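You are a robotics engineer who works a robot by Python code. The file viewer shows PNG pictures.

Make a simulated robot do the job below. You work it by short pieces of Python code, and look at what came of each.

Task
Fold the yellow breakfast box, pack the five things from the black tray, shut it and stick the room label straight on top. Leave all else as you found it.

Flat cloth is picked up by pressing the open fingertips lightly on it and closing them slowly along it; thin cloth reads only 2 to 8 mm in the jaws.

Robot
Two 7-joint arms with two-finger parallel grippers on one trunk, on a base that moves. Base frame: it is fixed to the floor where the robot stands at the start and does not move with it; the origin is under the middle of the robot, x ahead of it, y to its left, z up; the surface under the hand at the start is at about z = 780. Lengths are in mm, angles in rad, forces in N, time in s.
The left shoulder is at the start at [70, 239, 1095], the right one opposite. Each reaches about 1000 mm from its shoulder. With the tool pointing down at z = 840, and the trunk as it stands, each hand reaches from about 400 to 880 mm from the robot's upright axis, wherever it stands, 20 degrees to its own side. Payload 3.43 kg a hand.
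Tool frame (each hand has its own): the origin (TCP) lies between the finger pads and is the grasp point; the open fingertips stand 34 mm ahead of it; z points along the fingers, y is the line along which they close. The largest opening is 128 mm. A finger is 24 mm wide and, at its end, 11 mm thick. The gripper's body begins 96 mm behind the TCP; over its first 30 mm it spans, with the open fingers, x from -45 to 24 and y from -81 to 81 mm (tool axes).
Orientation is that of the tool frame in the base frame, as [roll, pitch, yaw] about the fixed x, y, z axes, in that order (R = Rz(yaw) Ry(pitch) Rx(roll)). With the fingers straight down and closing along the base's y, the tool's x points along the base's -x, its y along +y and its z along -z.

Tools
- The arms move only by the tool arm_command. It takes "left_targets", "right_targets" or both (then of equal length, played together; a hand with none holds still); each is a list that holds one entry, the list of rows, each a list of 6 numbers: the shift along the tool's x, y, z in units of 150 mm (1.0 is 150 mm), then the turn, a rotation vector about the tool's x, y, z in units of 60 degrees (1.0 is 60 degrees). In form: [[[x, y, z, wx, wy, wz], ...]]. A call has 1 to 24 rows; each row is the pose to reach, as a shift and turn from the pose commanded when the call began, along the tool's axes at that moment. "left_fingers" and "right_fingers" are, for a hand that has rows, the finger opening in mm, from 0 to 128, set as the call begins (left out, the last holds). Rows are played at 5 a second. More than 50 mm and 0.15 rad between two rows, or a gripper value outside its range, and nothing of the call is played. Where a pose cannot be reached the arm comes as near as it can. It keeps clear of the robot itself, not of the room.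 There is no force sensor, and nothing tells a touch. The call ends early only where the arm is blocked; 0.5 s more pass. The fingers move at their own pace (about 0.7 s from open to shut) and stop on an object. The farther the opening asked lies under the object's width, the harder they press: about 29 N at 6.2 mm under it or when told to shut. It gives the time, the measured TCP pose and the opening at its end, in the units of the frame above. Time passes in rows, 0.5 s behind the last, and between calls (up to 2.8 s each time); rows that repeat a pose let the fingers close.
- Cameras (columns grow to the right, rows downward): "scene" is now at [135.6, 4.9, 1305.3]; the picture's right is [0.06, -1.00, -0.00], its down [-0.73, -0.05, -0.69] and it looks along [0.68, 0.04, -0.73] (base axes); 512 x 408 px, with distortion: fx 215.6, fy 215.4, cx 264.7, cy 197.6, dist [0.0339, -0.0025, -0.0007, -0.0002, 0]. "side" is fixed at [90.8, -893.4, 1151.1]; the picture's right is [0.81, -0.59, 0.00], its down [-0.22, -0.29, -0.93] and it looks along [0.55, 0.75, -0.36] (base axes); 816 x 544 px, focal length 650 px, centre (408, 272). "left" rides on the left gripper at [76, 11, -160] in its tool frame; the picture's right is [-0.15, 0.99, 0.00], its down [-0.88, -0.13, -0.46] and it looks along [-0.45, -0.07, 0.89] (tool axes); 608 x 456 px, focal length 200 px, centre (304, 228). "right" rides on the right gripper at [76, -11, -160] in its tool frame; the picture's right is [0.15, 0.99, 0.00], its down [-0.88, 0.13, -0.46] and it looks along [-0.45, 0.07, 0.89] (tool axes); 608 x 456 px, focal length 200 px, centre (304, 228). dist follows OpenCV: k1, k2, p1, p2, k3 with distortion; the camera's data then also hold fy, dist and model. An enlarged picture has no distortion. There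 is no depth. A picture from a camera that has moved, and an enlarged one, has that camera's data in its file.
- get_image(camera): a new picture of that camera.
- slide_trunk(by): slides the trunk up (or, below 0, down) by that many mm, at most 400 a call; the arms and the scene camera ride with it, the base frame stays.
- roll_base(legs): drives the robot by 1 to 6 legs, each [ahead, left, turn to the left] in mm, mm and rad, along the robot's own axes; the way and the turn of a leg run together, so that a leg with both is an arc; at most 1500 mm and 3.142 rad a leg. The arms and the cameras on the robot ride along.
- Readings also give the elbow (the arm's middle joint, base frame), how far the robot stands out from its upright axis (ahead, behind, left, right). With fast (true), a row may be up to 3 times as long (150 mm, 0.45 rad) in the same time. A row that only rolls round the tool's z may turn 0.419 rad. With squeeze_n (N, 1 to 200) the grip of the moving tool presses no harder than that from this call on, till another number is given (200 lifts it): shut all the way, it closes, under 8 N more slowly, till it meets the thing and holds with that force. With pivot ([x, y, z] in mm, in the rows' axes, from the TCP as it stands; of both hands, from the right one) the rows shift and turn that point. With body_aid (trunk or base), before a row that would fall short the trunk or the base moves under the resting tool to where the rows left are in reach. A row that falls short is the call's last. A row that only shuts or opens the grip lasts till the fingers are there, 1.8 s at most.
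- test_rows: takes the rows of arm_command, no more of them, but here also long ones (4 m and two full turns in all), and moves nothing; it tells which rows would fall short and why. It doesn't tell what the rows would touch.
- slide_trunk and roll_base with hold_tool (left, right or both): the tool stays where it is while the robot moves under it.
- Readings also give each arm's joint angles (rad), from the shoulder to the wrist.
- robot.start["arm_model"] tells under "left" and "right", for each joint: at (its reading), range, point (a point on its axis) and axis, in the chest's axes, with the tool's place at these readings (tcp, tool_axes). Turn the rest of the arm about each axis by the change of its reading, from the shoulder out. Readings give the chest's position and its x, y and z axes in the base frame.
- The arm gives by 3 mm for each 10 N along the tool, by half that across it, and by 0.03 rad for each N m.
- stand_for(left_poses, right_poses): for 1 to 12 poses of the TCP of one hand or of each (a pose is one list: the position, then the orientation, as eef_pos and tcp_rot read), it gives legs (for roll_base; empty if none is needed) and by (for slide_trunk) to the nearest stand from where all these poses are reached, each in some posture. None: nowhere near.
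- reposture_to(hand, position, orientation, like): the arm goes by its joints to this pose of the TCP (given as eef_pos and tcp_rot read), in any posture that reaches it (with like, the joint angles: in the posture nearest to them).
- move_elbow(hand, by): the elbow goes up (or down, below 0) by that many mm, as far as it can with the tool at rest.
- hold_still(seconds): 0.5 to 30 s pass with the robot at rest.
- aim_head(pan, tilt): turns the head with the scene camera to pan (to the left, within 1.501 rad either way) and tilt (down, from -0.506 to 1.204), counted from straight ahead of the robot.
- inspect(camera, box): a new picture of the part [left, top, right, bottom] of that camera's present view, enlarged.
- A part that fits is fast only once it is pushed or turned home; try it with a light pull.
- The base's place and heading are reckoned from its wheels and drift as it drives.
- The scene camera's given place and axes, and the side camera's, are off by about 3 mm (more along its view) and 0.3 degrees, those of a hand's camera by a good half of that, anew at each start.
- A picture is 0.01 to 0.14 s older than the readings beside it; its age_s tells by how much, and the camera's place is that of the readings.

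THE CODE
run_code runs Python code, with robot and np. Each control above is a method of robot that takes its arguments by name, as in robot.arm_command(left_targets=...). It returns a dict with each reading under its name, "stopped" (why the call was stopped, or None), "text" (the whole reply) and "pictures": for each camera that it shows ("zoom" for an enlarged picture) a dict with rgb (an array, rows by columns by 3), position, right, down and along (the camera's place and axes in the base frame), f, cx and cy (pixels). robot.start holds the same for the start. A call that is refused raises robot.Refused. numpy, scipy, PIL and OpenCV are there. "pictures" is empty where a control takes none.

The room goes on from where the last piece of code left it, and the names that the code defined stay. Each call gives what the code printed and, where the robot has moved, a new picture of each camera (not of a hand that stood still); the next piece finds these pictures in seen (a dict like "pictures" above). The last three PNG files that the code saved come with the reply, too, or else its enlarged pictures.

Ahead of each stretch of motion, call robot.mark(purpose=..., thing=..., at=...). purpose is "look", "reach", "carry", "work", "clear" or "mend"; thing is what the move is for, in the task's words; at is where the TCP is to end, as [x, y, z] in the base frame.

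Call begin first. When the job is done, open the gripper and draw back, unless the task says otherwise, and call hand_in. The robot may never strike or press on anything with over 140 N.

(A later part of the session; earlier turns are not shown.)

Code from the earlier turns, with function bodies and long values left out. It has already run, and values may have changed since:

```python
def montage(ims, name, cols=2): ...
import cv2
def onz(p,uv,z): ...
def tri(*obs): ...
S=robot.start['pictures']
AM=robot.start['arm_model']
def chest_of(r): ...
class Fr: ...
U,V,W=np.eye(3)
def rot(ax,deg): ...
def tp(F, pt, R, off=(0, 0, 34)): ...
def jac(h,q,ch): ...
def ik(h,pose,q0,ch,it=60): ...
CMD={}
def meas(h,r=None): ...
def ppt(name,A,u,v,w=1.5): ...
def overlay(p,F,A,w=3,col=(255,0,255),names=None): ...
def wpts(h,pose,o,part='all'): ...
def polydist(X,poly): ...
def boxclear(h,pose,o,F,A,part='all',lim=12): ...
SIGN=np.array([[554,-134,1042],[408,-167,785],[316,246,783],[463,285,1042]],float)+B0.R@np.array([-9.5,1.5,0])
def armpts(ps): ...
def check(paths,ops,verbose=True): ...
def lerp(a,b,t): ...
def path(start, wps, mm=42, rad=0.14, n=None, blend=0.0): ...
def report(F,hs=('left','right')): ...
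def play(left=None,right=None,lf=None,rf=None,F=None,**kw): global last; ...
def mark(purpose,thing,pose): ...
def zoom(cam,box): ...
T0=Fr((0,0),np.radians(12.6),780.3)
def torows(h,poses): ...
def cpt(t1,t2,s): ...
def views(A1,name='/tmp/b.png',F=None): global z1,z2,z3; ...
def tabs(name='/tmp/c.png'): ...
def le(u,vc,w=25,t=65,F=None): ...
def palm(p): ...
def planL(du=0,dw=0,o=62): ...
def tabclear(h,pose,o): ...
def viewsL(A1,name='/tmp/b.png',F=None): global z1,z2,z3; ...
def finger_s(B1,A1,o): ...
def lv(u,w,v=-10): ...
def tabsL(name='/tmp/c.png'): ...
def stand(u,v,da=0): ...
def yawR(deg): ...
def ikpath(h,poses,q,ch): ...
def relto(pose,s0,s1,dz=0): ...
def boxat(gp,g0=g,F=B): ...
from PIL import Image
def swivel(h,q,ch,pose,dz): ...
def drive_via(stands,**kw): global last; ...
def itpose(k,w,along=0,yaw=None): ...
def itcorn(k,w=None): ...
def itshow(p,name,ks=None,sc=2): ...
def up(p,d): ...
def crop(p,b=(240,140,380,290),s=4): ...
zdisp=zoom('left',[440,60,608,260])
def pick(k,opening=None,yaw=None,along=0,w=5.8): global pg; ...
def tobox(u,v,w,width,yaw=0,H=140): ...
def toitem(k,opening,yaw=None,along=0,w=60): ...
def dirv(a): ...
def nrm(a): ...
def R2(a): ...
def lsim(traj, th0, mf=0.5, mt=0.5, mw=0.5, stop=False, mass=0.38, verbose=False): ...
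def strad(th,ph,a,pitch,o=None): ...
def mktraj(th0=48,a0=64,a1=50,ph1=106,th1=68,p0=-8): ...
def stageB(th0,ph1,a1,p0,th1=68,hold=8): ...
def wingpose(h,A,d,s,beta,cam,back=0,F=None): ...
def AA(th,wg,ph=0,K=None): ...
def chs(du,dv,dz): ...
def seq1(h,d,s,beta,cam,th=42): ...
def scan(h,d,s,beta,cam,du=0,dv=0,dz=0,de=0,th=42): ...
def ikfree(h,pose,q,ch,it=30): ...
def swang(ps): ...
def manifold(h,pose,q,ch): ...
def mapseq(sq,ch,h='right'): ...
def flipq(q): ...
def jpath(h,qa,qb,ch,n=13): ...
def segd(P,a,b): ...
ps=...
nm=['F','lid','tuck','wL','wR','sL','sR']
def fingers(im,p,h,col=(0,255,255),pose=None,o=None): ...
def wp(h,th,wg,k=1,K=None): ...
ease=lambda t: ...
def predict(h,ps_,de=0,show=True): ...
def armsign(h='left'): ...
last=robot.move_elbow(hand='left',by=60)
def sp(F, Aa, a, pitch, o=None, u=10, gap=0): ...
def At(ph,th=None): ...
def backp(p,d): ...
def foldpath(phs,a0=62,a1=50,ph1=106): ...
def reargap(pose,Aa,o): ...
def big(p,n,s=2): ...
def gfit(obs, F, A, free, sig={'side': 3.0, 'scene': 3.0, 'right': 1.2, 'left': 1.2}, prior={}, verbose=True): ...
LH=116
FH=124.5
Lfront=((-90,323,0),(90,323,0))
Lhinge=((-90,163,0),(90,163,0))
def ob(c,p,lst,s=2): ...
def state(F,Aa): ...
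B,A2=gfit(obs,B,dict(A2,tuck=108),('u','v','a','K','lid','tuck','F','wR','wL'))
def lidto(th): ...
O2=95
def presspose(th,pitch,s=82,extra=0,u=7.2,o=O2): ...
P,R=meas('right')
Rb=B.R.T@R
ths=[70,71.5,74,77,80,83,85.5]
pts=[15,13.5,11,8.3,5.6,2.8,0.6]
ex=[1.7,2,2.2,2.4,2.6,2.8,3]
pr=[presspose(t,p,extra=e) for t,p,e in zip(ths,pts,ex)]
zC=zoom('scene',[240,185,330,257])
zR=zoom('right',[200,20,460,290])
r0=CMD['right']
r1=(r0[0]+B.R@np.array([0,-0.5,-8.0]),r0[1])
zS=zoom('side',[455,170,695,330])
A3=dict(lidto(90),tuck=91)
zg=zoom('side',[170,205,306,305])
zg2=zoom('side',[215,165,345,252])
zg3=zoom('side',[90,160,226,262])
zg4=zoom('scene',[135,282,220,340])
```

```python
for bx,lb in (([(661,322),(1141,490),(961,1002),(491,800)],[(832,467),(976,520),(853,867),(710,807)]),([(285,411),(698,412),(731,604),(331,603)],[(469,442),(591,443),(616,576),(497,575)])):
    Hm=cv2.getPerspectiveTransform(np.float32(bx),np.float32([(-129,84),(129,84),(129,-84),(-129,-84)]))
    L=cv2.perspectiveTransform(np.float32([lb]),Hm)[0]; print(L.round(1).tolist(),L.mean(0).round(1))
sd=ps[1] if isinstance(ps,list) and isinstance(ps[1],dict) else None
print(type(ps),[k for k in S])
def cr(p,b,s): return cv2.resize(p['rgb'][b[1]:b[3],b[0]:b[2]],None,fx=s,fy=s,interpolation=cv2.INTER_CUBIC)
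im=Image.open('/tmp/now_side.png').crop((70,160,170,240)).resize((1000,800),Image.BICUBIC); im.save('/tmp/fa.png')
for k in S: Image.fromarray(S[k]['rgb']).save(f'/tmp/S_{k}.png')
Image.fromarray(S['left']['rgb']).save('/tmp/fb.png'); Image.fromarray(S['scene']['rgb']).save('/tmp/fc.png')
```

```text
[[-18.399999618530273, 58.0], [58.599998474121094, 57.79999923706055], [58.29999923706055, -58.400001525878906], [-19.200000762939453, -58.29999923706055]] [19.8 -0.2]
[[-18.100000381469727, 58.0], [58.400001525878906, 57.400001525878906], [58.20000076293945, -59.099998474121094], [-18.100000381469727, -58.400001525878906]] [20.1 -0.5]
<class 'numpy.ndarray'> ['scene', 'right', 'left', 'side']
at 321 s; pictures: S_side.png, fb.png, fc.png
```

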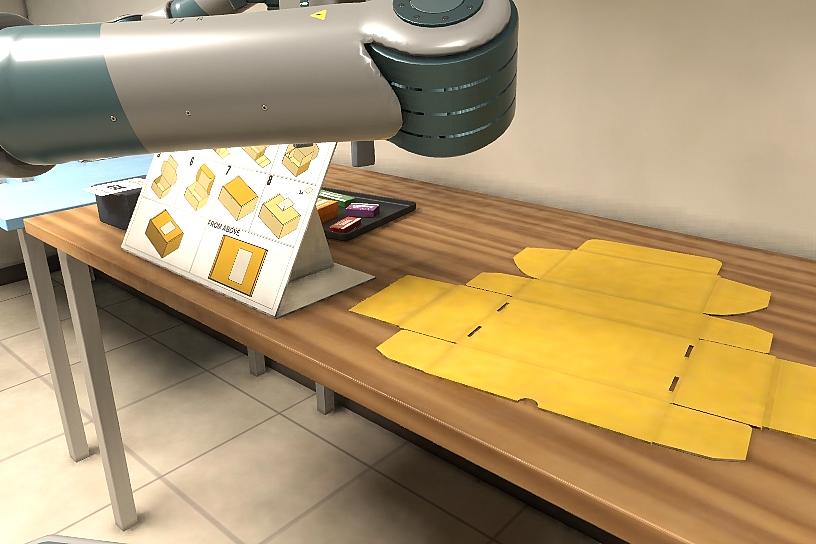

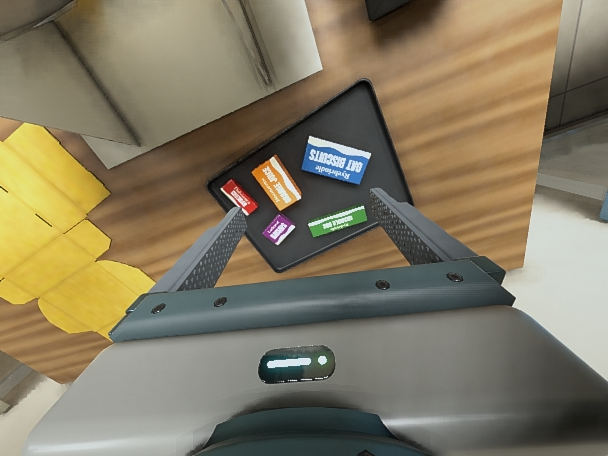

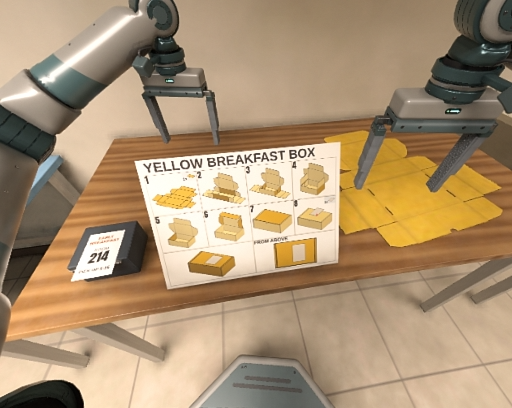

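```python
Image.fromarray(cr(S['scene'],(55,210,155,295),10)).save('/tmp/fa.png'); Image.fromarray(cr(S['side'],(75,165,165,235),12)).save('/tmp/fb.png'); big(zg3,'fc')
```

```text
at 321 s; pictures: fa.png, fb.png, fc.png
```

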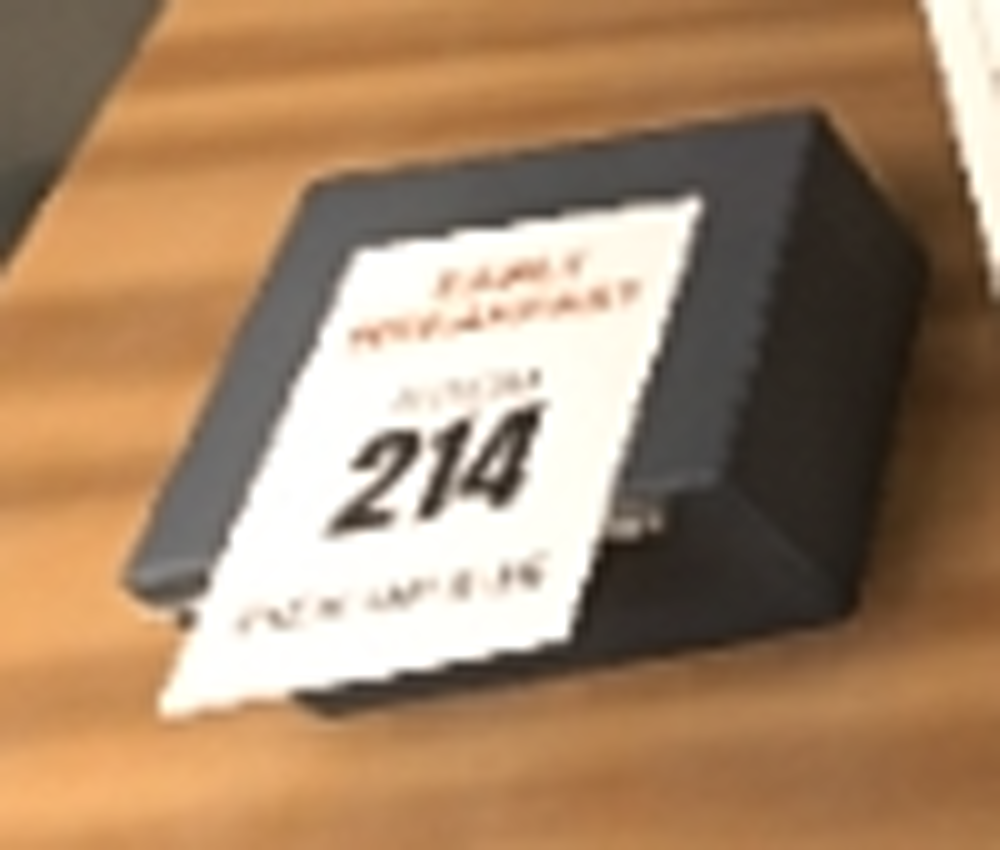

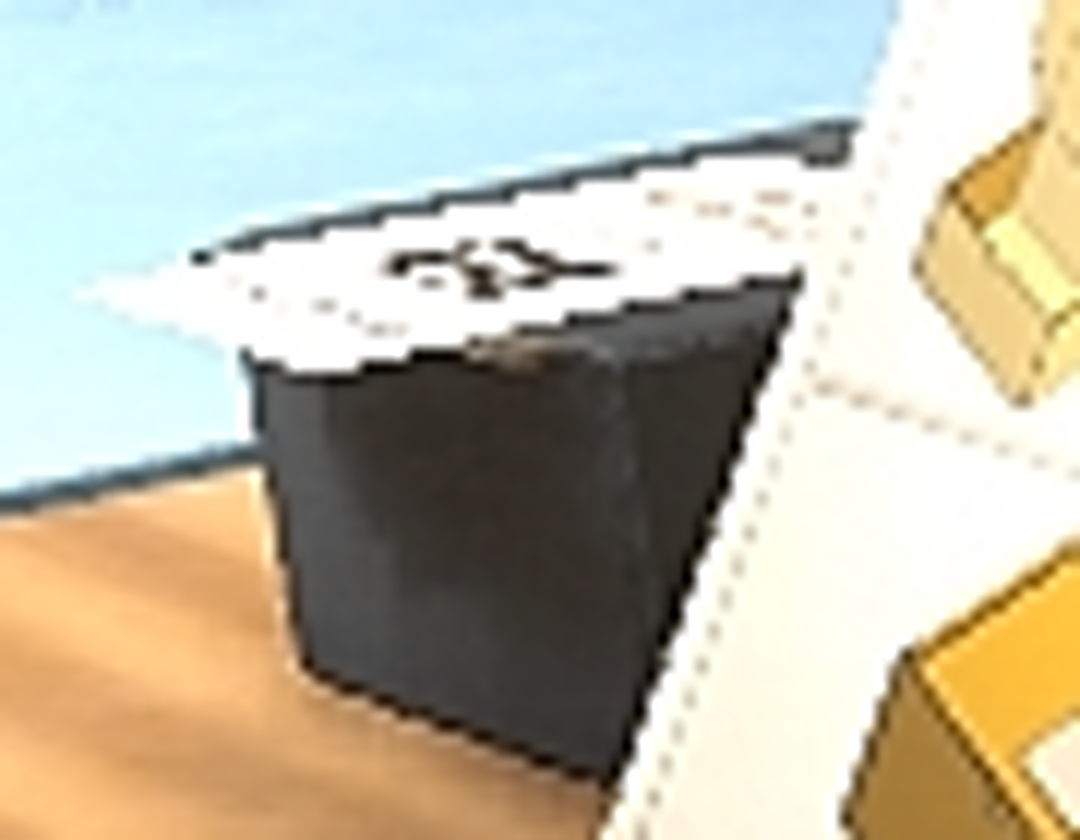

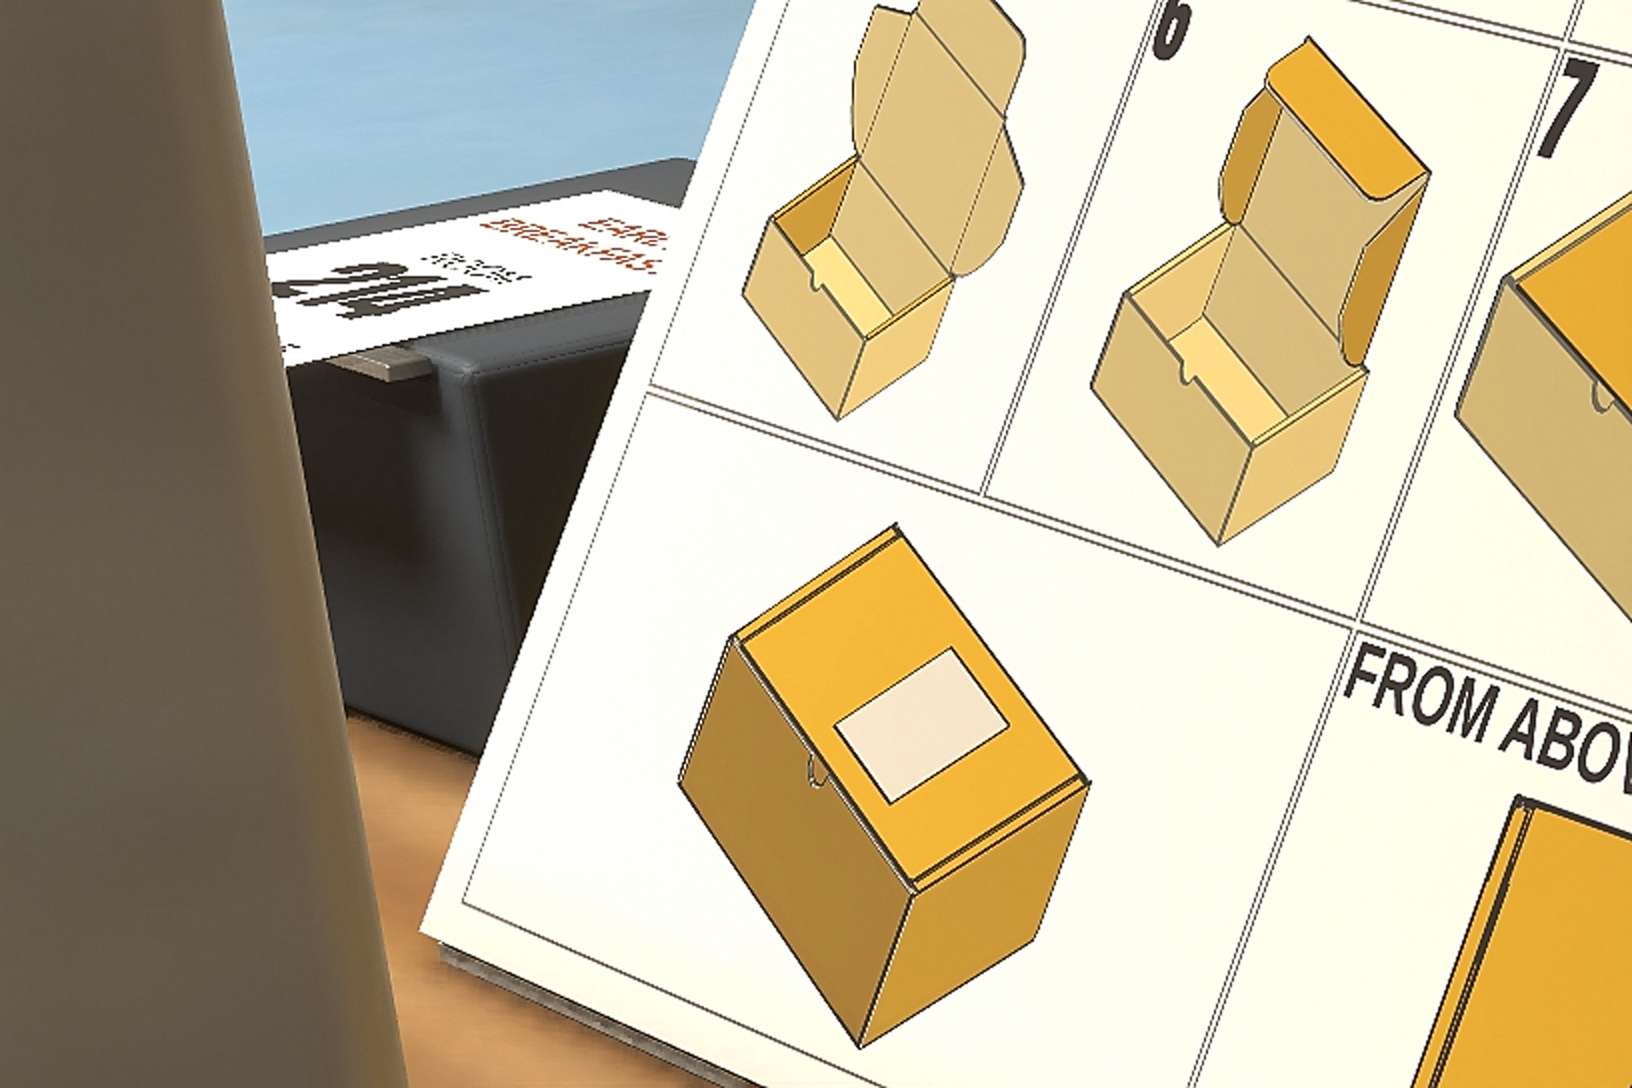

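```python
sc=lambda x,y:(S['scene'],(55+x/10,210+y/10)); sd=lambda x,y:(S['side'],(75+x/12,165+y/12)); zz=lambda x,y:(zg3,(x/2,y/2)); zp=lambda x,y:(zdisp,(x,y))
pts={'lab FL':[sc(160,718),sd(70,296)],'lab FR':[sc(570,640),sd(312,378)],'lab BL':[sc(355,252),zz(605,191),zp(553,367)],'lab BR':[sc(703,196),zp(497,238)],
'lip FR':[sc(655,530),zz(391,366)],'disp FR top':[sc(722,482),zz(470,372)],'disp BL top':[sc(308,186),zz(680,158),zp(490,429)],'disp BR top':[sc(815,108),zp(400,248)],'disp BR bot':[sc(932,262),zp(270,222)],'disp FR bot':[sc(857,612),zp(497,43)],'disp FL bot':[sc(325,715),sd(300,668)]}
LP={}
for k,o in pts.items():
    X,e=tri(*o); LP[k]=T0.inv(X); print(k,LP[k].round(1),e)
for k in ('lab FL','lab FR','lab BL','lab BR'): print(k,[T0.inv(onz(p,q,780.3+71)).round(1) for p,q in pts[k]])
```

```text
lab FL [-340.7  380.6   73.1] [0.1, 0.1]
lab FR [-265.   383.5   72.9] [0.5, 0.5]
lab BL [-350.6  498.8   72.4] [2.8, 0.9, 2.3]
lab BR [-272.1  501.3   73.2] [2.0, 2.0]
lip FR [-254.8  408.6   73. ] [1.0, 1.0]
disp FR top [-244.1  417.9   72.4] [0.1, 0.1]
disp BL top [-372.3  525.2   69.6] [3.4, 2.0, 2.2]
disp BR top [-252.5  527.4   70.9] [1.5, 1.5]
disp BR bot [-251.8  527.7   -2.2] [2.1, 2.1]
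disp FR bot [-248.   421.3   -0.2] [2.9, 2.9]
disp FL bot [-361.   413.7    1.6] [0.1, 0.1]
lab FL [array([-342.4,  381.7,   71. ]), array([-349.3,  384.1,   71. ])]
lab FR [array([-266.1,  385.2,   71. ]), array([-271.8,  385.9,   71. ])]
lab BL [array([-348.3,  497.8,   71. ]), array([-359.2,  502.2,   71. ]), array([-356. ,  497.7,   71. ])]
lab BR [array([-271.1,  501.7,   71. ]), array([-277.,  499.,   71.])]
at 321 s; pictures: none, as the robot has not moved
```

```python
LB=Fr(T0.p(-303,382,0)[:2],T0.ang+np.radians(3.5),780.3+72.5)   # origin: middle of the label's front edge
def Rlab(al): return rot(U,-al)@np.c_[-U,np.cross(V,-U),V]       # fingers along +v, dipped by al, camera to the left
print(Rlab(0).round(2))
DG=20
def pickpose(back=0,dz=0): return tp(LB,(0,DG-back,dz),Rlab(0))
def placepose(al,h=0,F=None,u=20,vfar=58,wl=82.5):
    R=Rlab(al); return tp(F or B,np.array([u,vfar,wl+h])-R[:,2]*(116-DG),R)
def pinpose(v,h,pitch=30,u=20,F=None,yaw=180): return tp(F or B,(u,v,82.5+h),rot(U,pitch)@yawR(yaw))
def runik(h,st,wps,ch,q=None,show=True):
    q=np.array(last[h+'_joint angles']) if q is None else q; worst=0; sg=1e9; hs=1e9; out=[]
    for w in wps:
        for p in path(st,[w]):
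            q,e,ps=ik(h,p,q,ch,40); worst=max(worst,e); sg=min(sg,polydist(armpts(ps),SIGN).min()-52); hs=min(hs,polydist(wpts(h,p,20),SIGN).min())
        st=w
        if show: print('   ',q.round(2),'err',round(worst),'arm',round(sg),'hand',round(hs),'elbow',T0.inv(ps[3]).round(),'sw',round(swang(ps)))
        worst=0; sg=1e9; hs=1e9
    return q
for dv in (-150,-210):
    ch=chs(0,dv,0); sh=T0.R@np.array([0,dv,0]); st=(CMD['left'][0]+sh,CMD['left'][1]); print(dv)
    mid=tp(T0,(0,370,260),rot(W,8)@Rlab(35)); mid2=tp(T0,(-270,330,150),Rlab(8))
    over1=tp(T0,(-300,380,330),Rlab(15)); over2=tp(T0,(60,560,370),Rlab(20)); over3=tp(T0,(420,640,330),Rlab(15))
    runik('left',st,[mid,mid2,pickpose(60),pickpose(),pickpose(10,30),over1,over2,over3,placepose(9,30),placepose(9)],ch)
    st=(CMD['right'][0]+sh+[0,0,80],CMD['right'][1])
    for yaw in (-180,0): runik('right',st,[pinpose(48,60,yaw=yaw),pinpose(48,0,yaw=yaw),pinpose(-45,0,yaw=yaw)],ch)
```

```text
[[-1.  0.  0.]
 [ 0.  0.  1.]
 [ 0.  1.  0.]]
-150
    [ 1.38  1.54 -2.51  2.51 -0.57 -1.22  0.38] err 101 arm 164 hand 38 elbow [-260.   78.  580.] sw -140
    [ 0.81  1.38 -2.53  1.49 -1.4  -1.58  1.54] err 20 arm 311 hand 101 elbow [-249.  106.  522.] sw 169
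    [ 0.47  1.04 -2.42  1.   -1.06 -1.79  1.78] err 0 arm 263 hand 113 elbow [-191.  135.  392.] sw 154
    [ 0.56  1.03 -2.42  0.96 -1.06 -1.67  1.79] err 0 arm 211 hand 109 elbow [-187.  158.  394.] sw 163
    [ 0.64  1.11 -2.46  1.11 -1.13 -1.69  1.73] err 0 arm 228 hand 110 elbow [-207.  155.  429.] sw 165
    [ 1.15  1.99 -2.04  1.85 -1.88 -0.62  1.73] err 0 arm 252 hand 113 elbow [-237.  -90.  658.] sw -135
    [ 1.23  1.32 -1.78  2.49 -0.21 -1.2   0.13] err 0 arm 236 hand 78 elbow [-238.  179.  559.] sw -104
    [ 1.14  0.27 -1.72  2.02 -0.21 -1.78  0.1 ] err 0 arm 116 hand 70 elbow [ 87. 428. 430.] sw -81
    [ 0.88 -0.06 -1.86  1.14 -0.48 -1.44  0.44] err 0 arm 56 hand 113 elbow [229. 368. 332.] sw -79
    [ 0.84 -0.1  -1.88  1.02 -0.51 -1.39  0.49] err 0 arm 73 hand 170 elbow [243. 354. 320.] sw -79
    [ 1.38  0.3  -1.92  1.25 -2.18  0.89  1.25] err 0 arm 260 hand 171 elbow [747. 450. 520.] sw 105
    [ 1.29  0.25 -1.93  1.13 -2.22  0.81  1.24] err 0 arm 252 hand 235 elbow [728. 444. 481.] sw 105
    [ 1.28  0.38 -1.96  1.52 -2.45  0.97  1.53] err 0 arm 229 hand 206 elbow [782. 430. 484.] sw 104
    [ 1.58  0.17 -2.35  1.25 -1.99  0.63 -1.68] err 0 arm 235 hand 158 elbow [702. 468. 593.] sw 130
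    [ 1.46  0.14 -2.37  1.13 -2.03  0.58 -1.68] err 0 arm 252 hand 241 elbow [686. 465. 543.] sw 130
    [ 1.51  0.24 -2.36  1.52 -2.38  0.76 -1.29] err 0 arm 229 hand 207 elbow [730. 461. 561.] sw 128
-210
    [ 1.58  1.42 -2.54  2.51 -0.34 -1.24  0.37] err 59 arm 199 hand 77 elbow [-253.   75.  585.] sw -129
    [ 0.93  1.36 -2.53  1.47 -1.38 -1.45  1.55] err 0 arm 311 hand 101 elbow [-247.   64.  525.] sw 179
    [ 0.57  1.03 -2.43  0.97 -1.06 -1.68  1.78] err 0 arm 263 hand 113 elbow [-187.   99.  395.] sw 163
    [ 0.63  0.99 -2.42  0.89 -1.06 -1.56  1.82] err 0 arm 211 hand 109 elbow [-177.  121.  392.] sw 170
    [ 0.72  1.08 -2.45  1.05 -1.11 -1.59  1.75] err 0 arm 228 hand 110 elbow [-199.  119.  429.] sw 172
    [ 1.36  1.92 -2.08  1.81 -1.87 -0.45  1.72] err 0 arm 252 hand 113 elbow [-246. -130.  621.] sw -125
    [ 1.38  1.23 -1.86  2.34 -0.13 -1.12  0.16] err 0 arm 236 hand 78 elbow [-225.  158.  569.] sw -104
    [ 1.24  0.27 -1.78  1.87 -0.11 -1.63  0.2 ] err 0 arm 151 hand 70 elbow [ 89. 386. 470.] sw -88
    [ 0.94 -0.13 -1.91  0.92 -0.4  -1.28  0.52] err 0 arm 92 hand 113 elbow [257. 320. 354.] sw -87
    [ 0.89 -0.18 -1.94  0.77 -0.43 -1.21  0.58] err 0 arm 117 hand 170 elbow [278. 302. 340.] sw -87
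    [ 1.37  0.18 -1.94  0.92 -1.97  0.78  1.  ] err 0 arm 260 hand 175 elbow [697. 398. 516.] sw 107
    [ 1.27  0.11 -1.94  0.75 -1.96  0.7   0.92] err 0 arm 252 hand 235 elbow [668. 388. 472.] sw 106
    [ 1.34  0.29 -2.03  1.28 -2.28  0.82  1.42] err 0 arm 229 hand 206 elbow [745. 385. 500.] sw 110
    [ 1.48  0.12 -2.23  0.92 -1.76  0.64 -2.08] err 0 arm 229 hand 157 elbow [676. 407. 552.] sw 124
    [ 1.35  0.07 -2.22  0.75 -1.73  0.58 -2.16] err 0 arm 252 hand 241 elbow [653. 397. 498.] sw 123
    [ 1.49  0.18 -2.37  1.28 -2.18  0.63 -1.51] err 0 arm 229 hand 207 elbow [705. 404. 554.] sw 130
at 321 s; pictures: none, as the robot has not moved
```

```python
r0=CMD['right']
mark('clear','yellow breakfast box (lid)',up(r0,50))
play(right=path(r0,[(up(r0,8),5),(up(r0,50),22)],blend=0.5),F=B)
zS=zoom('side',[455,170,695,330]); zC=zoom('scene',[240,185,330,257]); zR=zoom('right',[200,20,500,290])
big(zS,'fa'); big(zR,'fc'); big(zC,'fb')
```

```text
t 322.6 ["right joints allow a turn about the tool's z of: [3.316, -2.793]"]
right tip [  9.1 -49.6 128.6] meas-cmd [ 2.   1.2 -0.3] rot [0.4 0.2 0.2] open 95.0 q [1.55, 0.349, -2.157, 1.747, -1.735, 0.986, -0.168] elbow [ 277. -139.  588.]
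at 323 s; pictures: scene, right, side, fa.png, fc.png, fb.png
```

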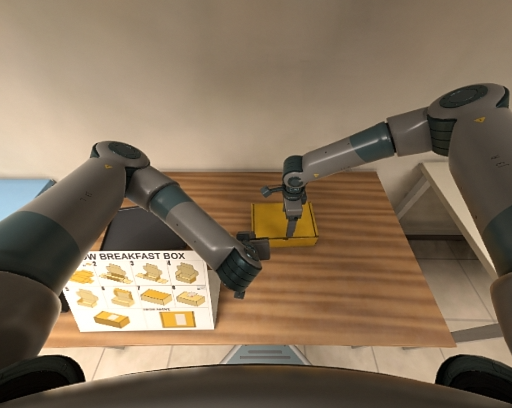

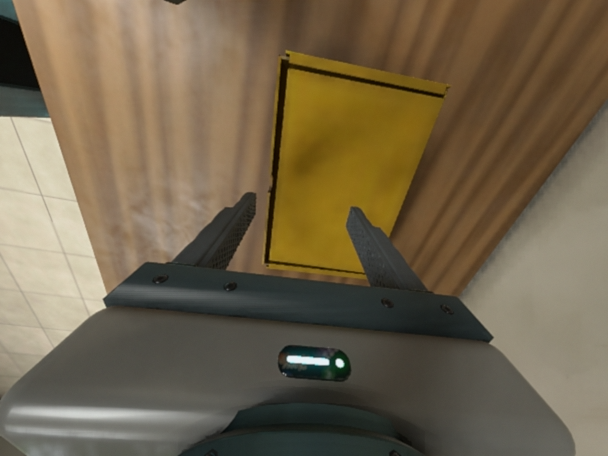

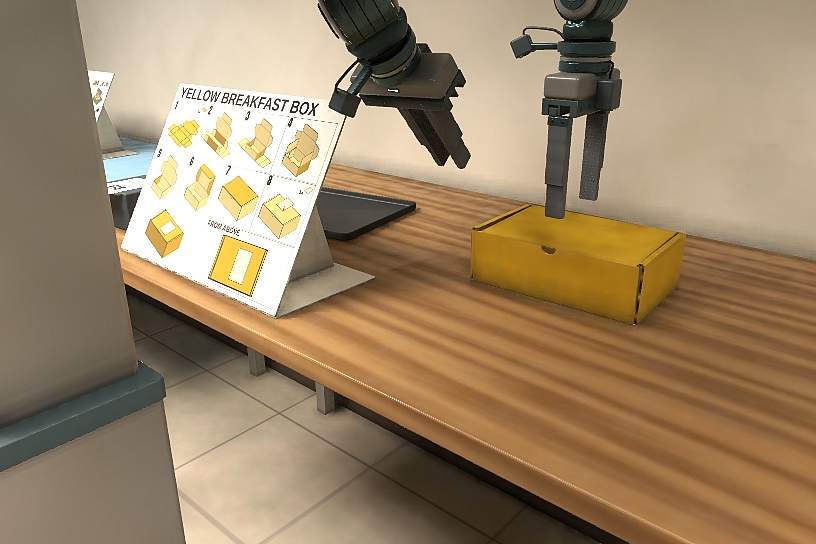

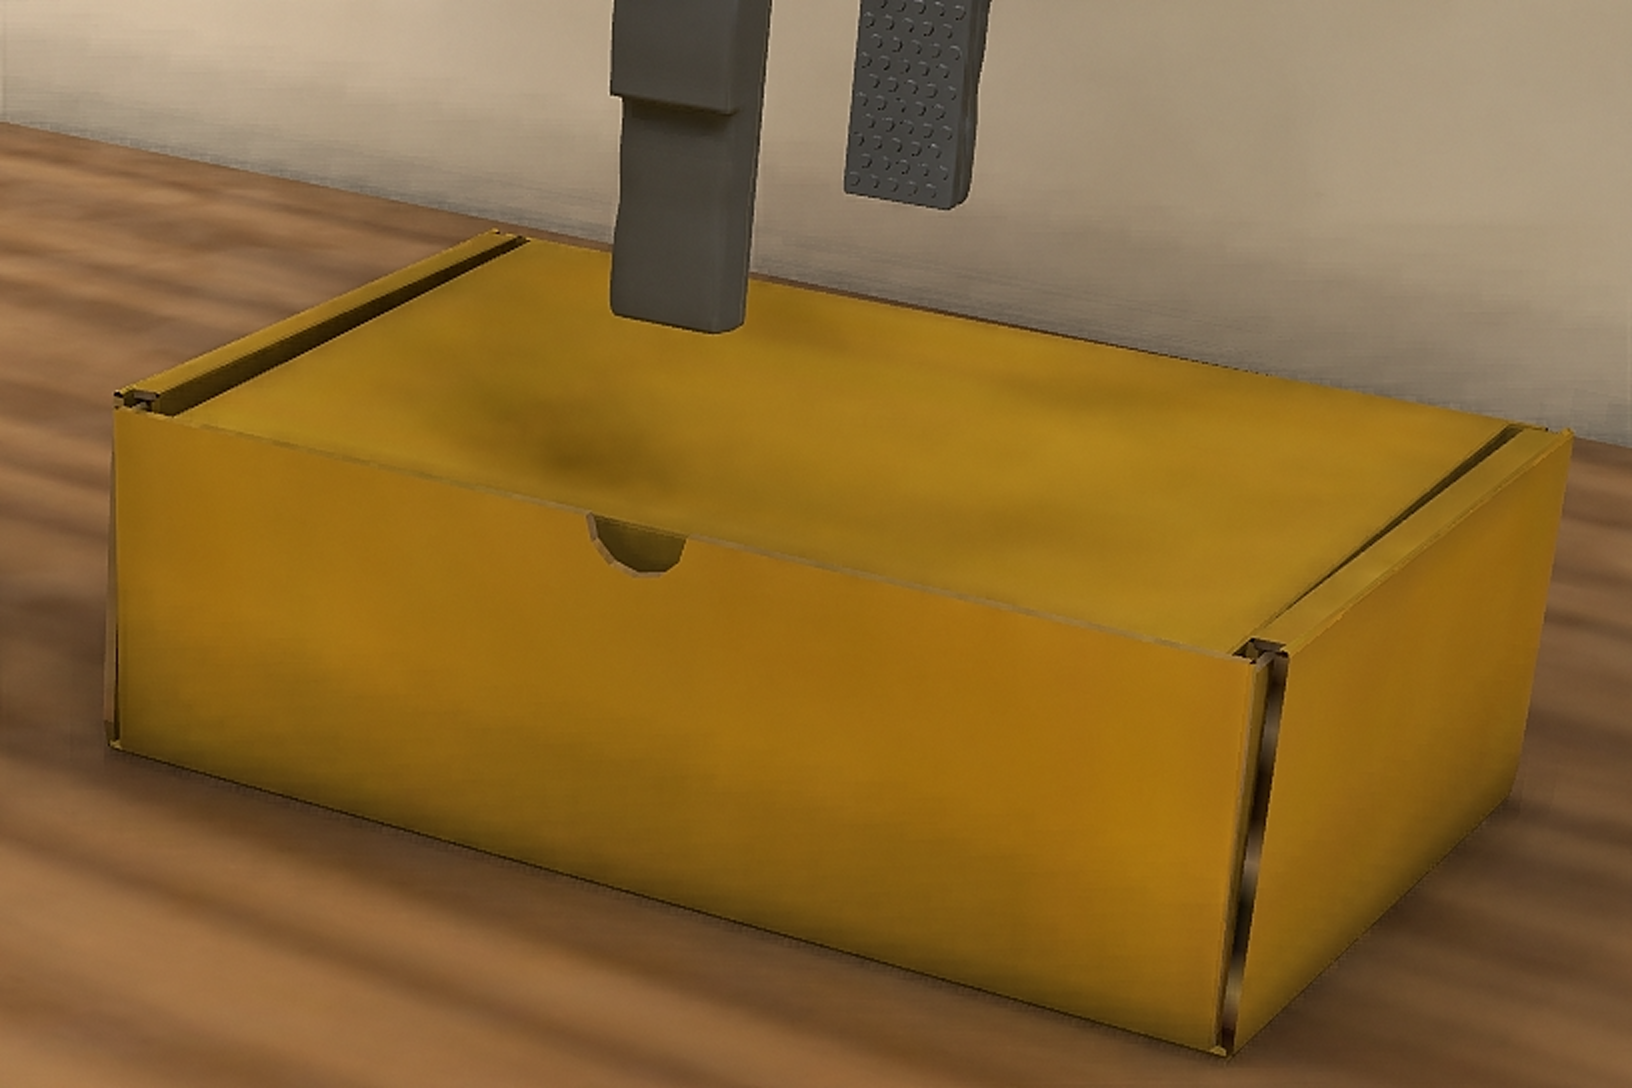

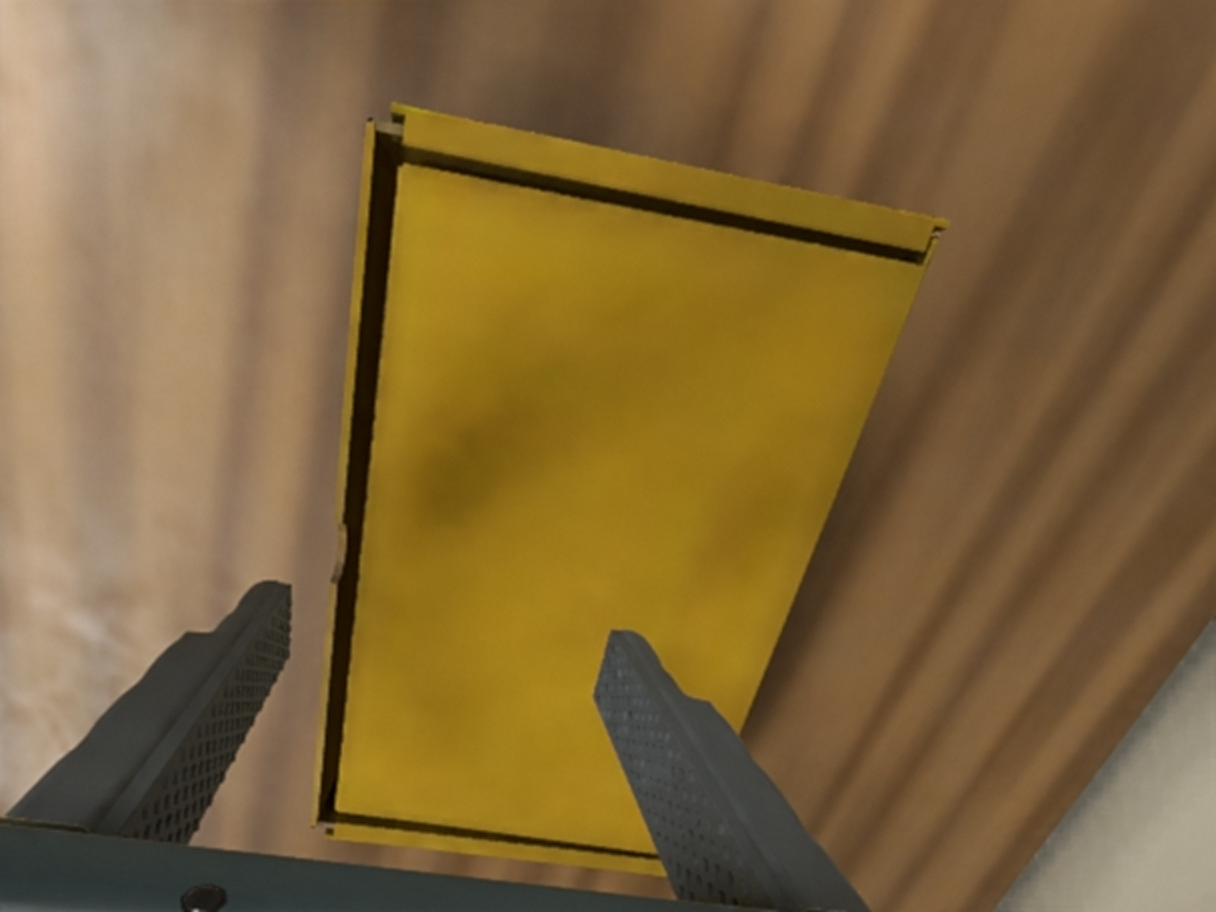

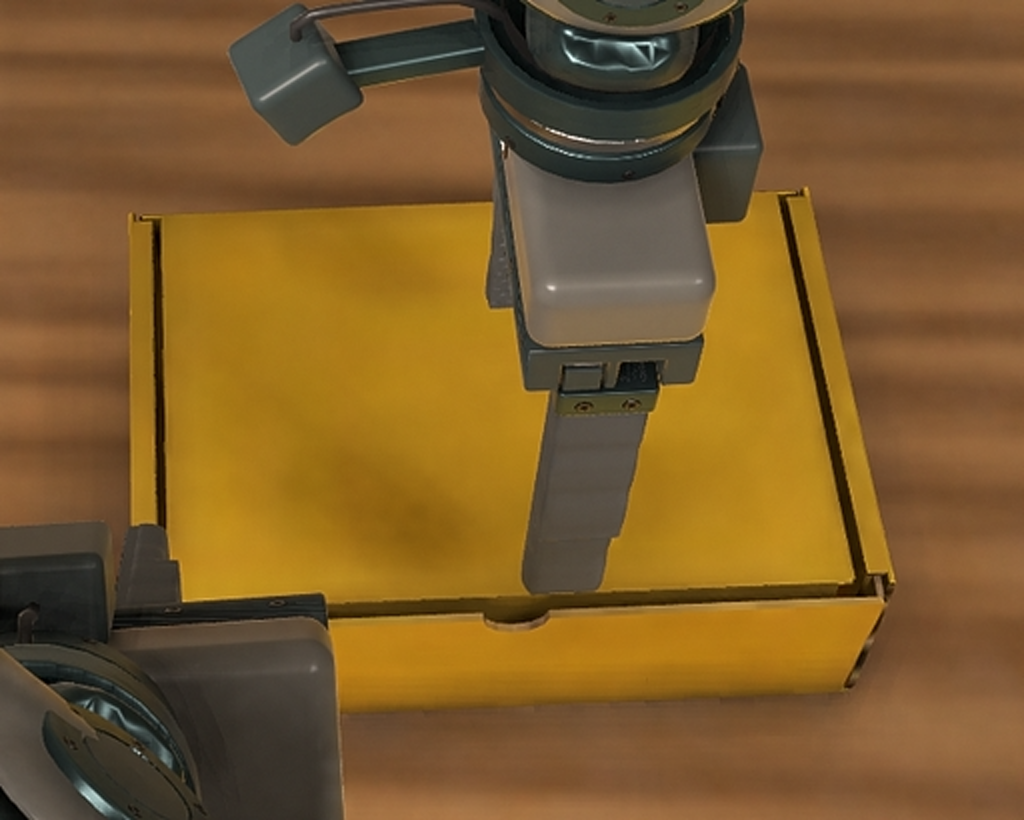

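```python
obs=ob('side',zS,[('lid',(-LH,163,0),(528,238)),('lid',(LH,163,0),(1512,424)),('F',(-FH,-162,0),(118,407)),('F',(FH,-162,0),(1248,659)),('F',(-FH,-82,0),(120,742)),('F',(FH,-82,0),(1216,1045)),('lid',((-LH,200,0),(-LH,300,0)),(200,404))])
obs+=ob('scene',zC,[('lid',(-LH,163,0),(162,215)),('lid',(LH,163,0),(779,194)),('lid',(LH,323,0),(856,582)),('lid',Lfront,(340,602)),('F',(FH,-162,0),(884,597)),('F',(FH,-82,0),(845,689))])
obs+=ob('right',zR,[('lid',(-LH,323,0),(398,165)),('lid',(LH,323,0),(336,810)),('lid',(-LH,163,0),(922,264)),('lid',Lhinge,(745,725)),('F',(-FH,-162,0),(368,119)),('F',(FH,-162,0),(313,824))])
B,AC=gfit(obs,B,dict(lidto(91),tuck=91,wL=89,wR=89),('u','v','a','K','lid','F'))
print('theta',AC['K']+AC['lid']-90,[ppt('lid',AC,0,s,0).round(1) for s in (163,243,323)],T0.inv(B.O),np.degrees(B.ang-T0.ang))
Bold=B; zSc=zS
SH=T0.R@np.array([0,180,0.])
def pinpose(v,h,pitch=25,u=20,F=None): return tp(F or B,(u,v,82.5+h),rot(U,pitch)@yawR(-90))
wait=pinpose(40,135,20,u=165); waitpre=(wait[0]+SH,wait[1])
lo1=tp(T0,(330,640,300),Rlab(50)); lo1=(lo1[0],lerp(CMD['left'],lo1,0.5)[1]); lo2=tp(T0,(130,730,375),rot(W,8)@Rlab(45))
pl=path(CMD['left'],[lo1,lo2],mm=44,rad=0.145,blend=1); pr=path(CMD['right'],[waitpre],n=len(pl))
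check({'left':pl,'right':pr},{'left':30,'right':0}); predict('left',pl[::2]); print([round(polydist(wpts('left',p,30),SIGN).min()) for p in pl]); print([b for b in (boxclear('right',p,95,B,AC,lim=30) for p in pr) if b])
ch=chs(0,-180,0); q=runik('left',CMD['left'],[lo1,lo2],chest_of(last))
st=(lo2[0]-SH,lo2[1]); m1=tp(T0,(-200,470,360),rot(W,8)@Rlab(35)); m2=tp(T0,(-305,350,200),rot(W,4)@Rlab(15))
runik('left',st,[m1,m2,pickpose(70),pickpose()],ch,q)
```

```text
{'u': -0.4, 'v': -1.1, 'a': -0.2, 'K': 92.2, 'lid': 90.2, 'F': 85.4} rms 0.75 max 2.0 {'right': [-0.5, 0.7, 1.8], 'scene': [1.0, 0.0, 1.3], 'side': [2.0, -5.9, 0.2]}
theta 92.35997886374525 [array([ 0. , 78.9, 83.9]), array([ 0. , -1. , 80.6]), array([  0. , -81. ,  77.4])] [486.73 728.79   0.  ] 2.133302111328516
check 11 rows {'hh': 86.9, 'arm': 131.3, 'sign': 40.8, 'ik': 0.0} {'left': array([ 2.13,  0.76, -2.49,  2.4 ,  0.61, -1.18,  0.51]), 'right': array([ 1.58,  0.44, -2.06,  1.11, -1.58,  0.86, -0.86])}
left 0 [(0, 125, 517), (0, 166, 585), (0, 196, 656), (0, 212, 724), (0, 230, 779), (0, 254, 768)] [ 2.13  0.76 -2.5   2.4   0.61 -1.18  0.52]
[41, 62, 91, 109, 122, 129, 123, 115, 127, 144, 162]
[]
    [ 1.77  0.26 -2.22  2.45  0.66 -1.54  1.63] err 0 arm 124 hand 40 elbow [ 85. 614. 682.] sw -120
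    [ 2.15  0.74 -2.52  2.4   0.6  -1.17  0.53] err 0 arm 210 hand 117 elbow [-106.  489.  773.] sw -127
    [ 2.16  1.95 -2.28  2.17  0.76 -0.74 -0.88] err 0 arm 289 hand 91 elbow [-241.  -79.  523.] sw -86
    [ 2.35  2.45 -2.49  1.63 -0.66  0.37 -0.06] err 0 arm 309 hand 92 elbow [-124. -187.  376.] sw -81
    [ 2.75  2.57 -2.57  0.94 -0.36  0.98 -0.69] err 55 arm 285 hand 118 elbow [-82. -87. 283.] sw -67
    [ 2.93  2.57 -2.57  0.85 -0.5   0.95 -0.64] err 53 arm 229 hand 109 elbow [-81. -29. 269.] sw -54
at 323 s; pictures: none, as the robot has not moved
```

```python
def shf(p,d): return (p[0]+d,p[1])
def testw(h,wps,n=22):
    ps_=path(CMD[h],wps,mm=40); idx=np.unique(np.linspace(0,len(ps_)-1,n).round().astype(int))
    r=robot.test_rows(**{h+'_targets':torows(h,[ps_[i] for i in idx])}); print(r['text']); return r
r=testw('left',[lo1,lo2]+[shf(p,SH) for p in (m1,m2,pickpose(70),pickpose())]); print(r.keys())
def manifold2(h,pose,q,ch):
    lo,hi=np.array(AM[h]['range']).T; out={}
    for sg in (1,-1):
        qq,ps,J=ikfree(h,pose,q,ch,100); n0=None
        for k in range(160):
            n=np.linalg.svd(J)[2][-1]; n=n*sg*np.sign(n[2]) if n0 is None else n*np.sign(n@n0); n0=n
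            qq,ps,J=ikfree(h,pose,qq+0.07*n,ch,4); w=(qq+np.pi)%(2*np.pi)-np.pi
            if w[5]>0: w=w+[0,0,0,0,np.pi,-2*w[5],np.pi]; w=(w+np.pi)%(2*np.pi)-np.pi
            bad=np.where((w<lo+0.05)|(w>hi-0.05))[0]
            out.setdefault(int(round(swang(ps)/20)),(w.round(1).tolist(),T0.inv(ps[3]).round().tolist(),(bad+1).tolist()))
    for k in sorted(out): print(k*20,out[k])
manifold2('left',pickpose(),np.array([0.56,1.03,-2.42,0.96,-1.06,-1.67,1.79]),chs(0,-180,0))
```

```text
left hand would fall short: row 20, 21, 22 (row 20: joint 2, 3 at its end (1 is at the shoulder); short by 19.0 mm and 0.035 rad; another posture of the arm reaches the last pose; with body_aid the robot looks for a place from which the rows are in reach)
dict_keys(['stopped', 'text', 'left hand would fall short', 'pictures'])
-180 ([0.4, 1.1, -2.0, 0.9, -1.3, -1.5, 1.8], [-190.0, 105.0, 395.0], [])
-160 ([0.3, 1.1, -1.8, 0.9, -1.4, -1.4, 1.8], [-194.0, 82.0, 393.0], [])
-140 ([0.0, 1.1, -1.2, 0.9, -1.7, -1.3, 1.8], [-192.0, 38.0, 383.0], [])
-120 ([-0.2, 1.0, -0.7, 0.9, -2.1, -1.1, 1.8], [-178.0, -3.0, 362.0], [])
-100 ([-0.3, 0.9, -0.3, 0.9, -2.4, -1.0, 1.9], [-155.0, -31.0, 337.0], [])
-80 ([-0.3, 0.7, 0.1, 0.9, -2.9, -0.9, 2.1], [-121.0, -48.0, 305.0], [5])
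-60 ([-0.3, 0.6, 0.3, 0.9, 3.0, -0.9, 2.3], [-88.0, -48.0, 277.0], [5])
-40 ([-0.2, 0.5, 0.7, 0.9, 2.5, -0.9, 2.5], [-49.0, -30.0, 249.0], [])
-20 ([-0.1, 0.4, 0.9, 0.9, 2.2, -1.1, 2.7], [-21.0, -2.0, 231.0], [])
0 ([0.0, 0.3, 1.2, 0.9, 1.8, -1.2, 2.8], [0.0, 37.0, 221.0], [])
20 ([0.2, 0.3, 1.5, 0.9, 1.5, -1.4, 2.8], [12.0, 84.0, 222.0], [])
40 ([0.3, 0.3, 1.8, 0.9, 1.2, -1.5, 2.7], [9.0, 131.0, 234.0], [])
60 ([0.4, 0.3, 2.0, 0.9, 0.9, -1.7, 2.7], [-3.0, 166.0, 252.0], [])
80 ([0.5, 0.4, 2.3, 0.9, 0.6, -1.8, 2.5], [-27.0, 196.0, 278.0], [])
100 ([0.6, 0.5, 2.6, 0.9, 0.2, -1.9, 2.4], [-59.0, 212.0, 308.0], [3])
120 ([0.7, 0.7, 2.9, 0.9, -0.2, -1.9, 2.2], [-97.0, 212.0, 340.0], [3])
140 ([0.7, 0.8, -3.1, 0.9, -0.5, -1.8, 2.0], [-131.0, 197.0, 365.0], [3])
160 ([0.6, 1.0, -2.4, 0.9, -1.1, -1.6, 1.8], [-180.0, 133.0, 393.0], [])
180 ([0.5, 1.0, -2.3, 0.9, -1.1, -1.6, 1.8], [-182.0, 129.0, 394.0], [])
at 323 s; pictures: scene, side
```

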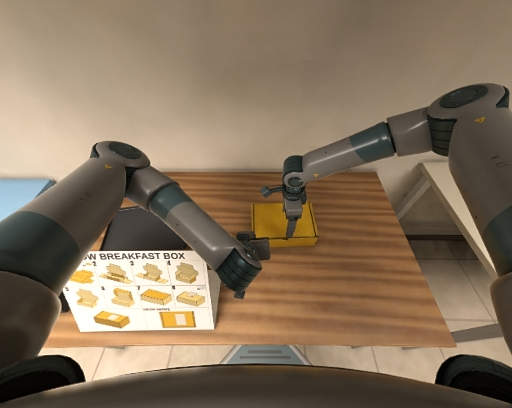

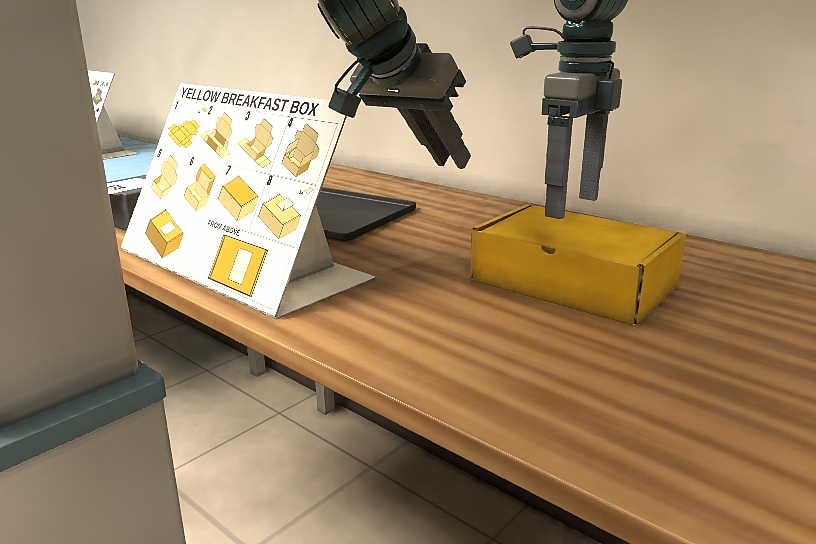

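```python
s0=tuple(last['robot x, y, heading']); b0=T0.inv(np.r_[s0[:2],0]); print(b0,np.degrees(s0[2]-T0.ang))
SP=(225,-190); SQ=(420,-60)
dP=np.array([SP[0]-b0[0],SP[1]-b0[1],0]); dQ=np.array([SQ[0]-b0[0],SQ[1]-b0[1],0])
def driveclear(ds,qs,poses):
    m={'left':1e9,'right':1e9}
    for a,b in zip(ds[:-1],ds[1:]):
        for t in np.linspace(0,1,15):
            d=T0.R@(np.array(a)+(np.array(b)-np.array(a))*t)
            for h in m:
                ps=jac(h,qs[h],chest_of(last))[3]
                m[h]=min(m[h],polydist(armpts(ps)+d,SIGN).min()-52,polydist(wpts(h,poses[h],30)+d,SIGN).min())
    return m
qs={h:np.array(last[h+'_joint angles']) for h in ('left','right')}
for via in ((0,-250,0),(40,-250,0),(70,-260,0)): print(via,driveclear([(0,0,0),via,dP],qs,CMD))
ch=chs(*dP); st=shf(CMD['left'],T0.R@dP); print(T0.inv(st[0]))
m1=tp(T0,(-150,320,130),rot(W,4)@Rlab(15))
q=runik('left',st,[m1,pickpose(75),pickpose()],ch)
c1=tp(LB,(0,-70,60),Rlab(5)); c2=tp(T0,(0,290,190),Rlab(10)); c3=tp(T0,(300,330,200),Rlab(10))
q=runik('left',pickpose(),[pickpose(0,25),c1,c2,c3],ch,q)
runik('left',shf(c3,T0.R@(dQ-dP)),[placepose(9,40),placepose(9)],chs(*dQ),q)
S_=-T0.R@dP
r=testw('left',[shf(p,S_) for p in (m1,pickpose(75),pickpose(),pickpose(0,25),c1,c2,c3)]+[shf(placepose(9),-T0.R@dQ)],24)
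```

```text
[ 400.66  123.37 -780.3 ] -0.45329474322654817
(0, -250, 0) {'left': np.float64(38.946702596135985), 'right': np.float64(75.15297219444886)}
(40, -250, 0) {'left': np.float64(38.946702596135985), 'right': np.float64(75.15297219444886)}
(70, -260, 0) {'left': np.float64(38.946702596135985), 'right': np.float64(75.15297219444886)}
[181.62 263.94 210.07]
    [ 1.07  0.93 -2.5   2.02 -0.82 -1.63  0.86] err 0 arm 270 hand 94 elbow [-338.  112.  463.] sw -152
    [ 0.82  0.91 -2.47  1.38 -1.   -1.68  1.35] err 0 arm 276 hand 80 elbow [-331.   73.  407.] sw -177
    [ 0.88  0.85 -2.45  1.25 -0.96 -1.53  1.4 ] err 0 arm 211 hand 109 elbow [-315.  100.  408.] sw -167
    [ 0.94  0.9  -2.46  1.35 -0.98 -1.53  1.36] err 0 arm 218 hand 110 elbow [-330.   99.  431.] sw -165
    [ 1.    1.1  -2.53  1.69 -1.08 -1.57  1.2 ] err 0 arm 250 hand 113 elbow [-379.   52.  480.] sw -171
    [ 0.95  0.71 -2.36  2.23 -0.87 -1.91  0.52] err 0 arm 314 hand 116 elbow [-269.  148.  401.] sw -120
    [ 0.78  0.09 -1.94  1.86 -0.65 -1.95  0.18] err 0 arm 258 hand 122 elbow [-13. 178. 304.] sw -66
    [ 0.89 -0.03 -1.81  1.11 -0.5  -1.35  0.42] err 0 arm 87 hand 162 elbow [233. 339. 341.] sw -79
    [ 0.84 -0.08 -1.83  0.94 -0.55 -1.28  0.51] err 0 arm 94 hand 168 elbow [255. 322. 326.] sw -79
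left hand would fall short: row 24 (row 24: the arm would meet the other arm; short by 75.0 mm and 0.0 rad; the last pose is in reach with the trunk moved by -400.0 mm; with body_aid the robot looks for a place from which the rows are in reach)
at 323 s; pictures: scene, side
```

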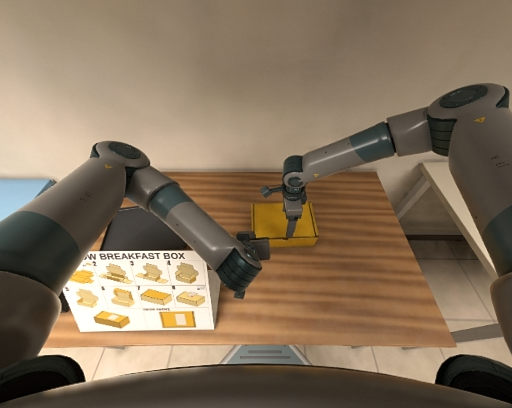

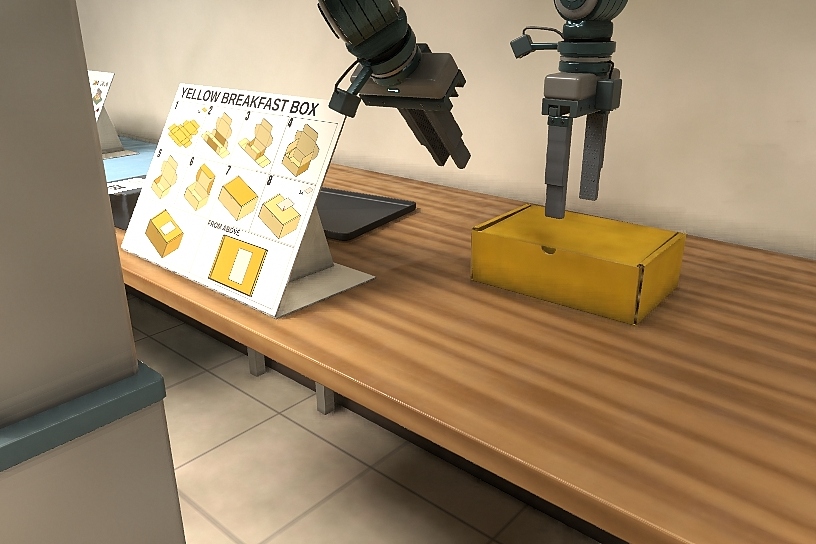

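```python
waitpre=shf(wait,-T0.R@dQ); pr=path(CMD['right'],[waitpre],mm=40)
print([b for b in (boxclear('right',p,95,B,AC,lim=30) for p in pr) if b],T0.inv(waitpre[0]))
check({'right':pr},{})
mark('clear','yellow breakfast box',waitpre)
if play(right=pr,rf=0,F=B):
    qs={h:np.array(last[h+'_joint angles']) for h in ('left','right')}; m=driveclear([(0,0,0),(40,-250,0),dP],qs,CMD); print(m)
    if min(m.values())>30:
        mark('reach','room label',pickpose())
        drive_via([stand(b0[0]+40,b0[1]-250),stand(*SP)]); report(T0); print(T0.inv(np.r_[last['robot x, y, heading'][:2],0]))
```

```text
[] [631.22 946.65 249.45]
check 8 rows {'hh': 94.8, 'arm': 144.4, 'sign': 38.9, 'ik': 0.0} {'left': array([ 1.3 ,  0.25, -2.15,  2.32,  0.36, -1.81,  2.31]), 'right': array([ 1.57,  0.4 , -2.05,  1.09, -1.58,  0.87, -0.84])}
t 325.2 ["right joints allow a turn about the tool's z of: [3.84, -2.094]"]
right tip [152.3 221.6 220.9] meas-cmd [-0.2 -2.4  3.4] rot [ 0.1 -0.1 -0.2] open 0.1 q [1.597, 0.421, -2.056, 1.141, -1.6, 0.878, -0.81] elbow [ 304. -149.  607.]
{'left': np.float64(38.946702596135985), 'right': np.float64(162.39973221346617)}
[[-249.84  -40.99    0.01]
 [ -63.37  215.66    0.  ]]
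None [-135.4, -265.0, 0.213] [852.0, 299.0, 402.0, 475.0]
left tip [176.9 285.4 187.5] meas-cmd [0. 0. 0.] rot [0. 0. 0.] open 22.4 q [1.3, 0.243, -2.136, 2.346, 0.365, -1.843, 2.314] elbow [-84. 285. 481.]
right tip [448.5 643.9 221.7] meas-cmd [0. 0. 0.] rot [0. 0. 0.] open 0.1 q [1.597, 0.421, -2.056, 1.145, -1.602, 0.878, -0.806] elbow [621. 279. 608.]
[ 229.08 -189.95 -780.3 ]
at 329 s; pictures: scene, right, left, side
```

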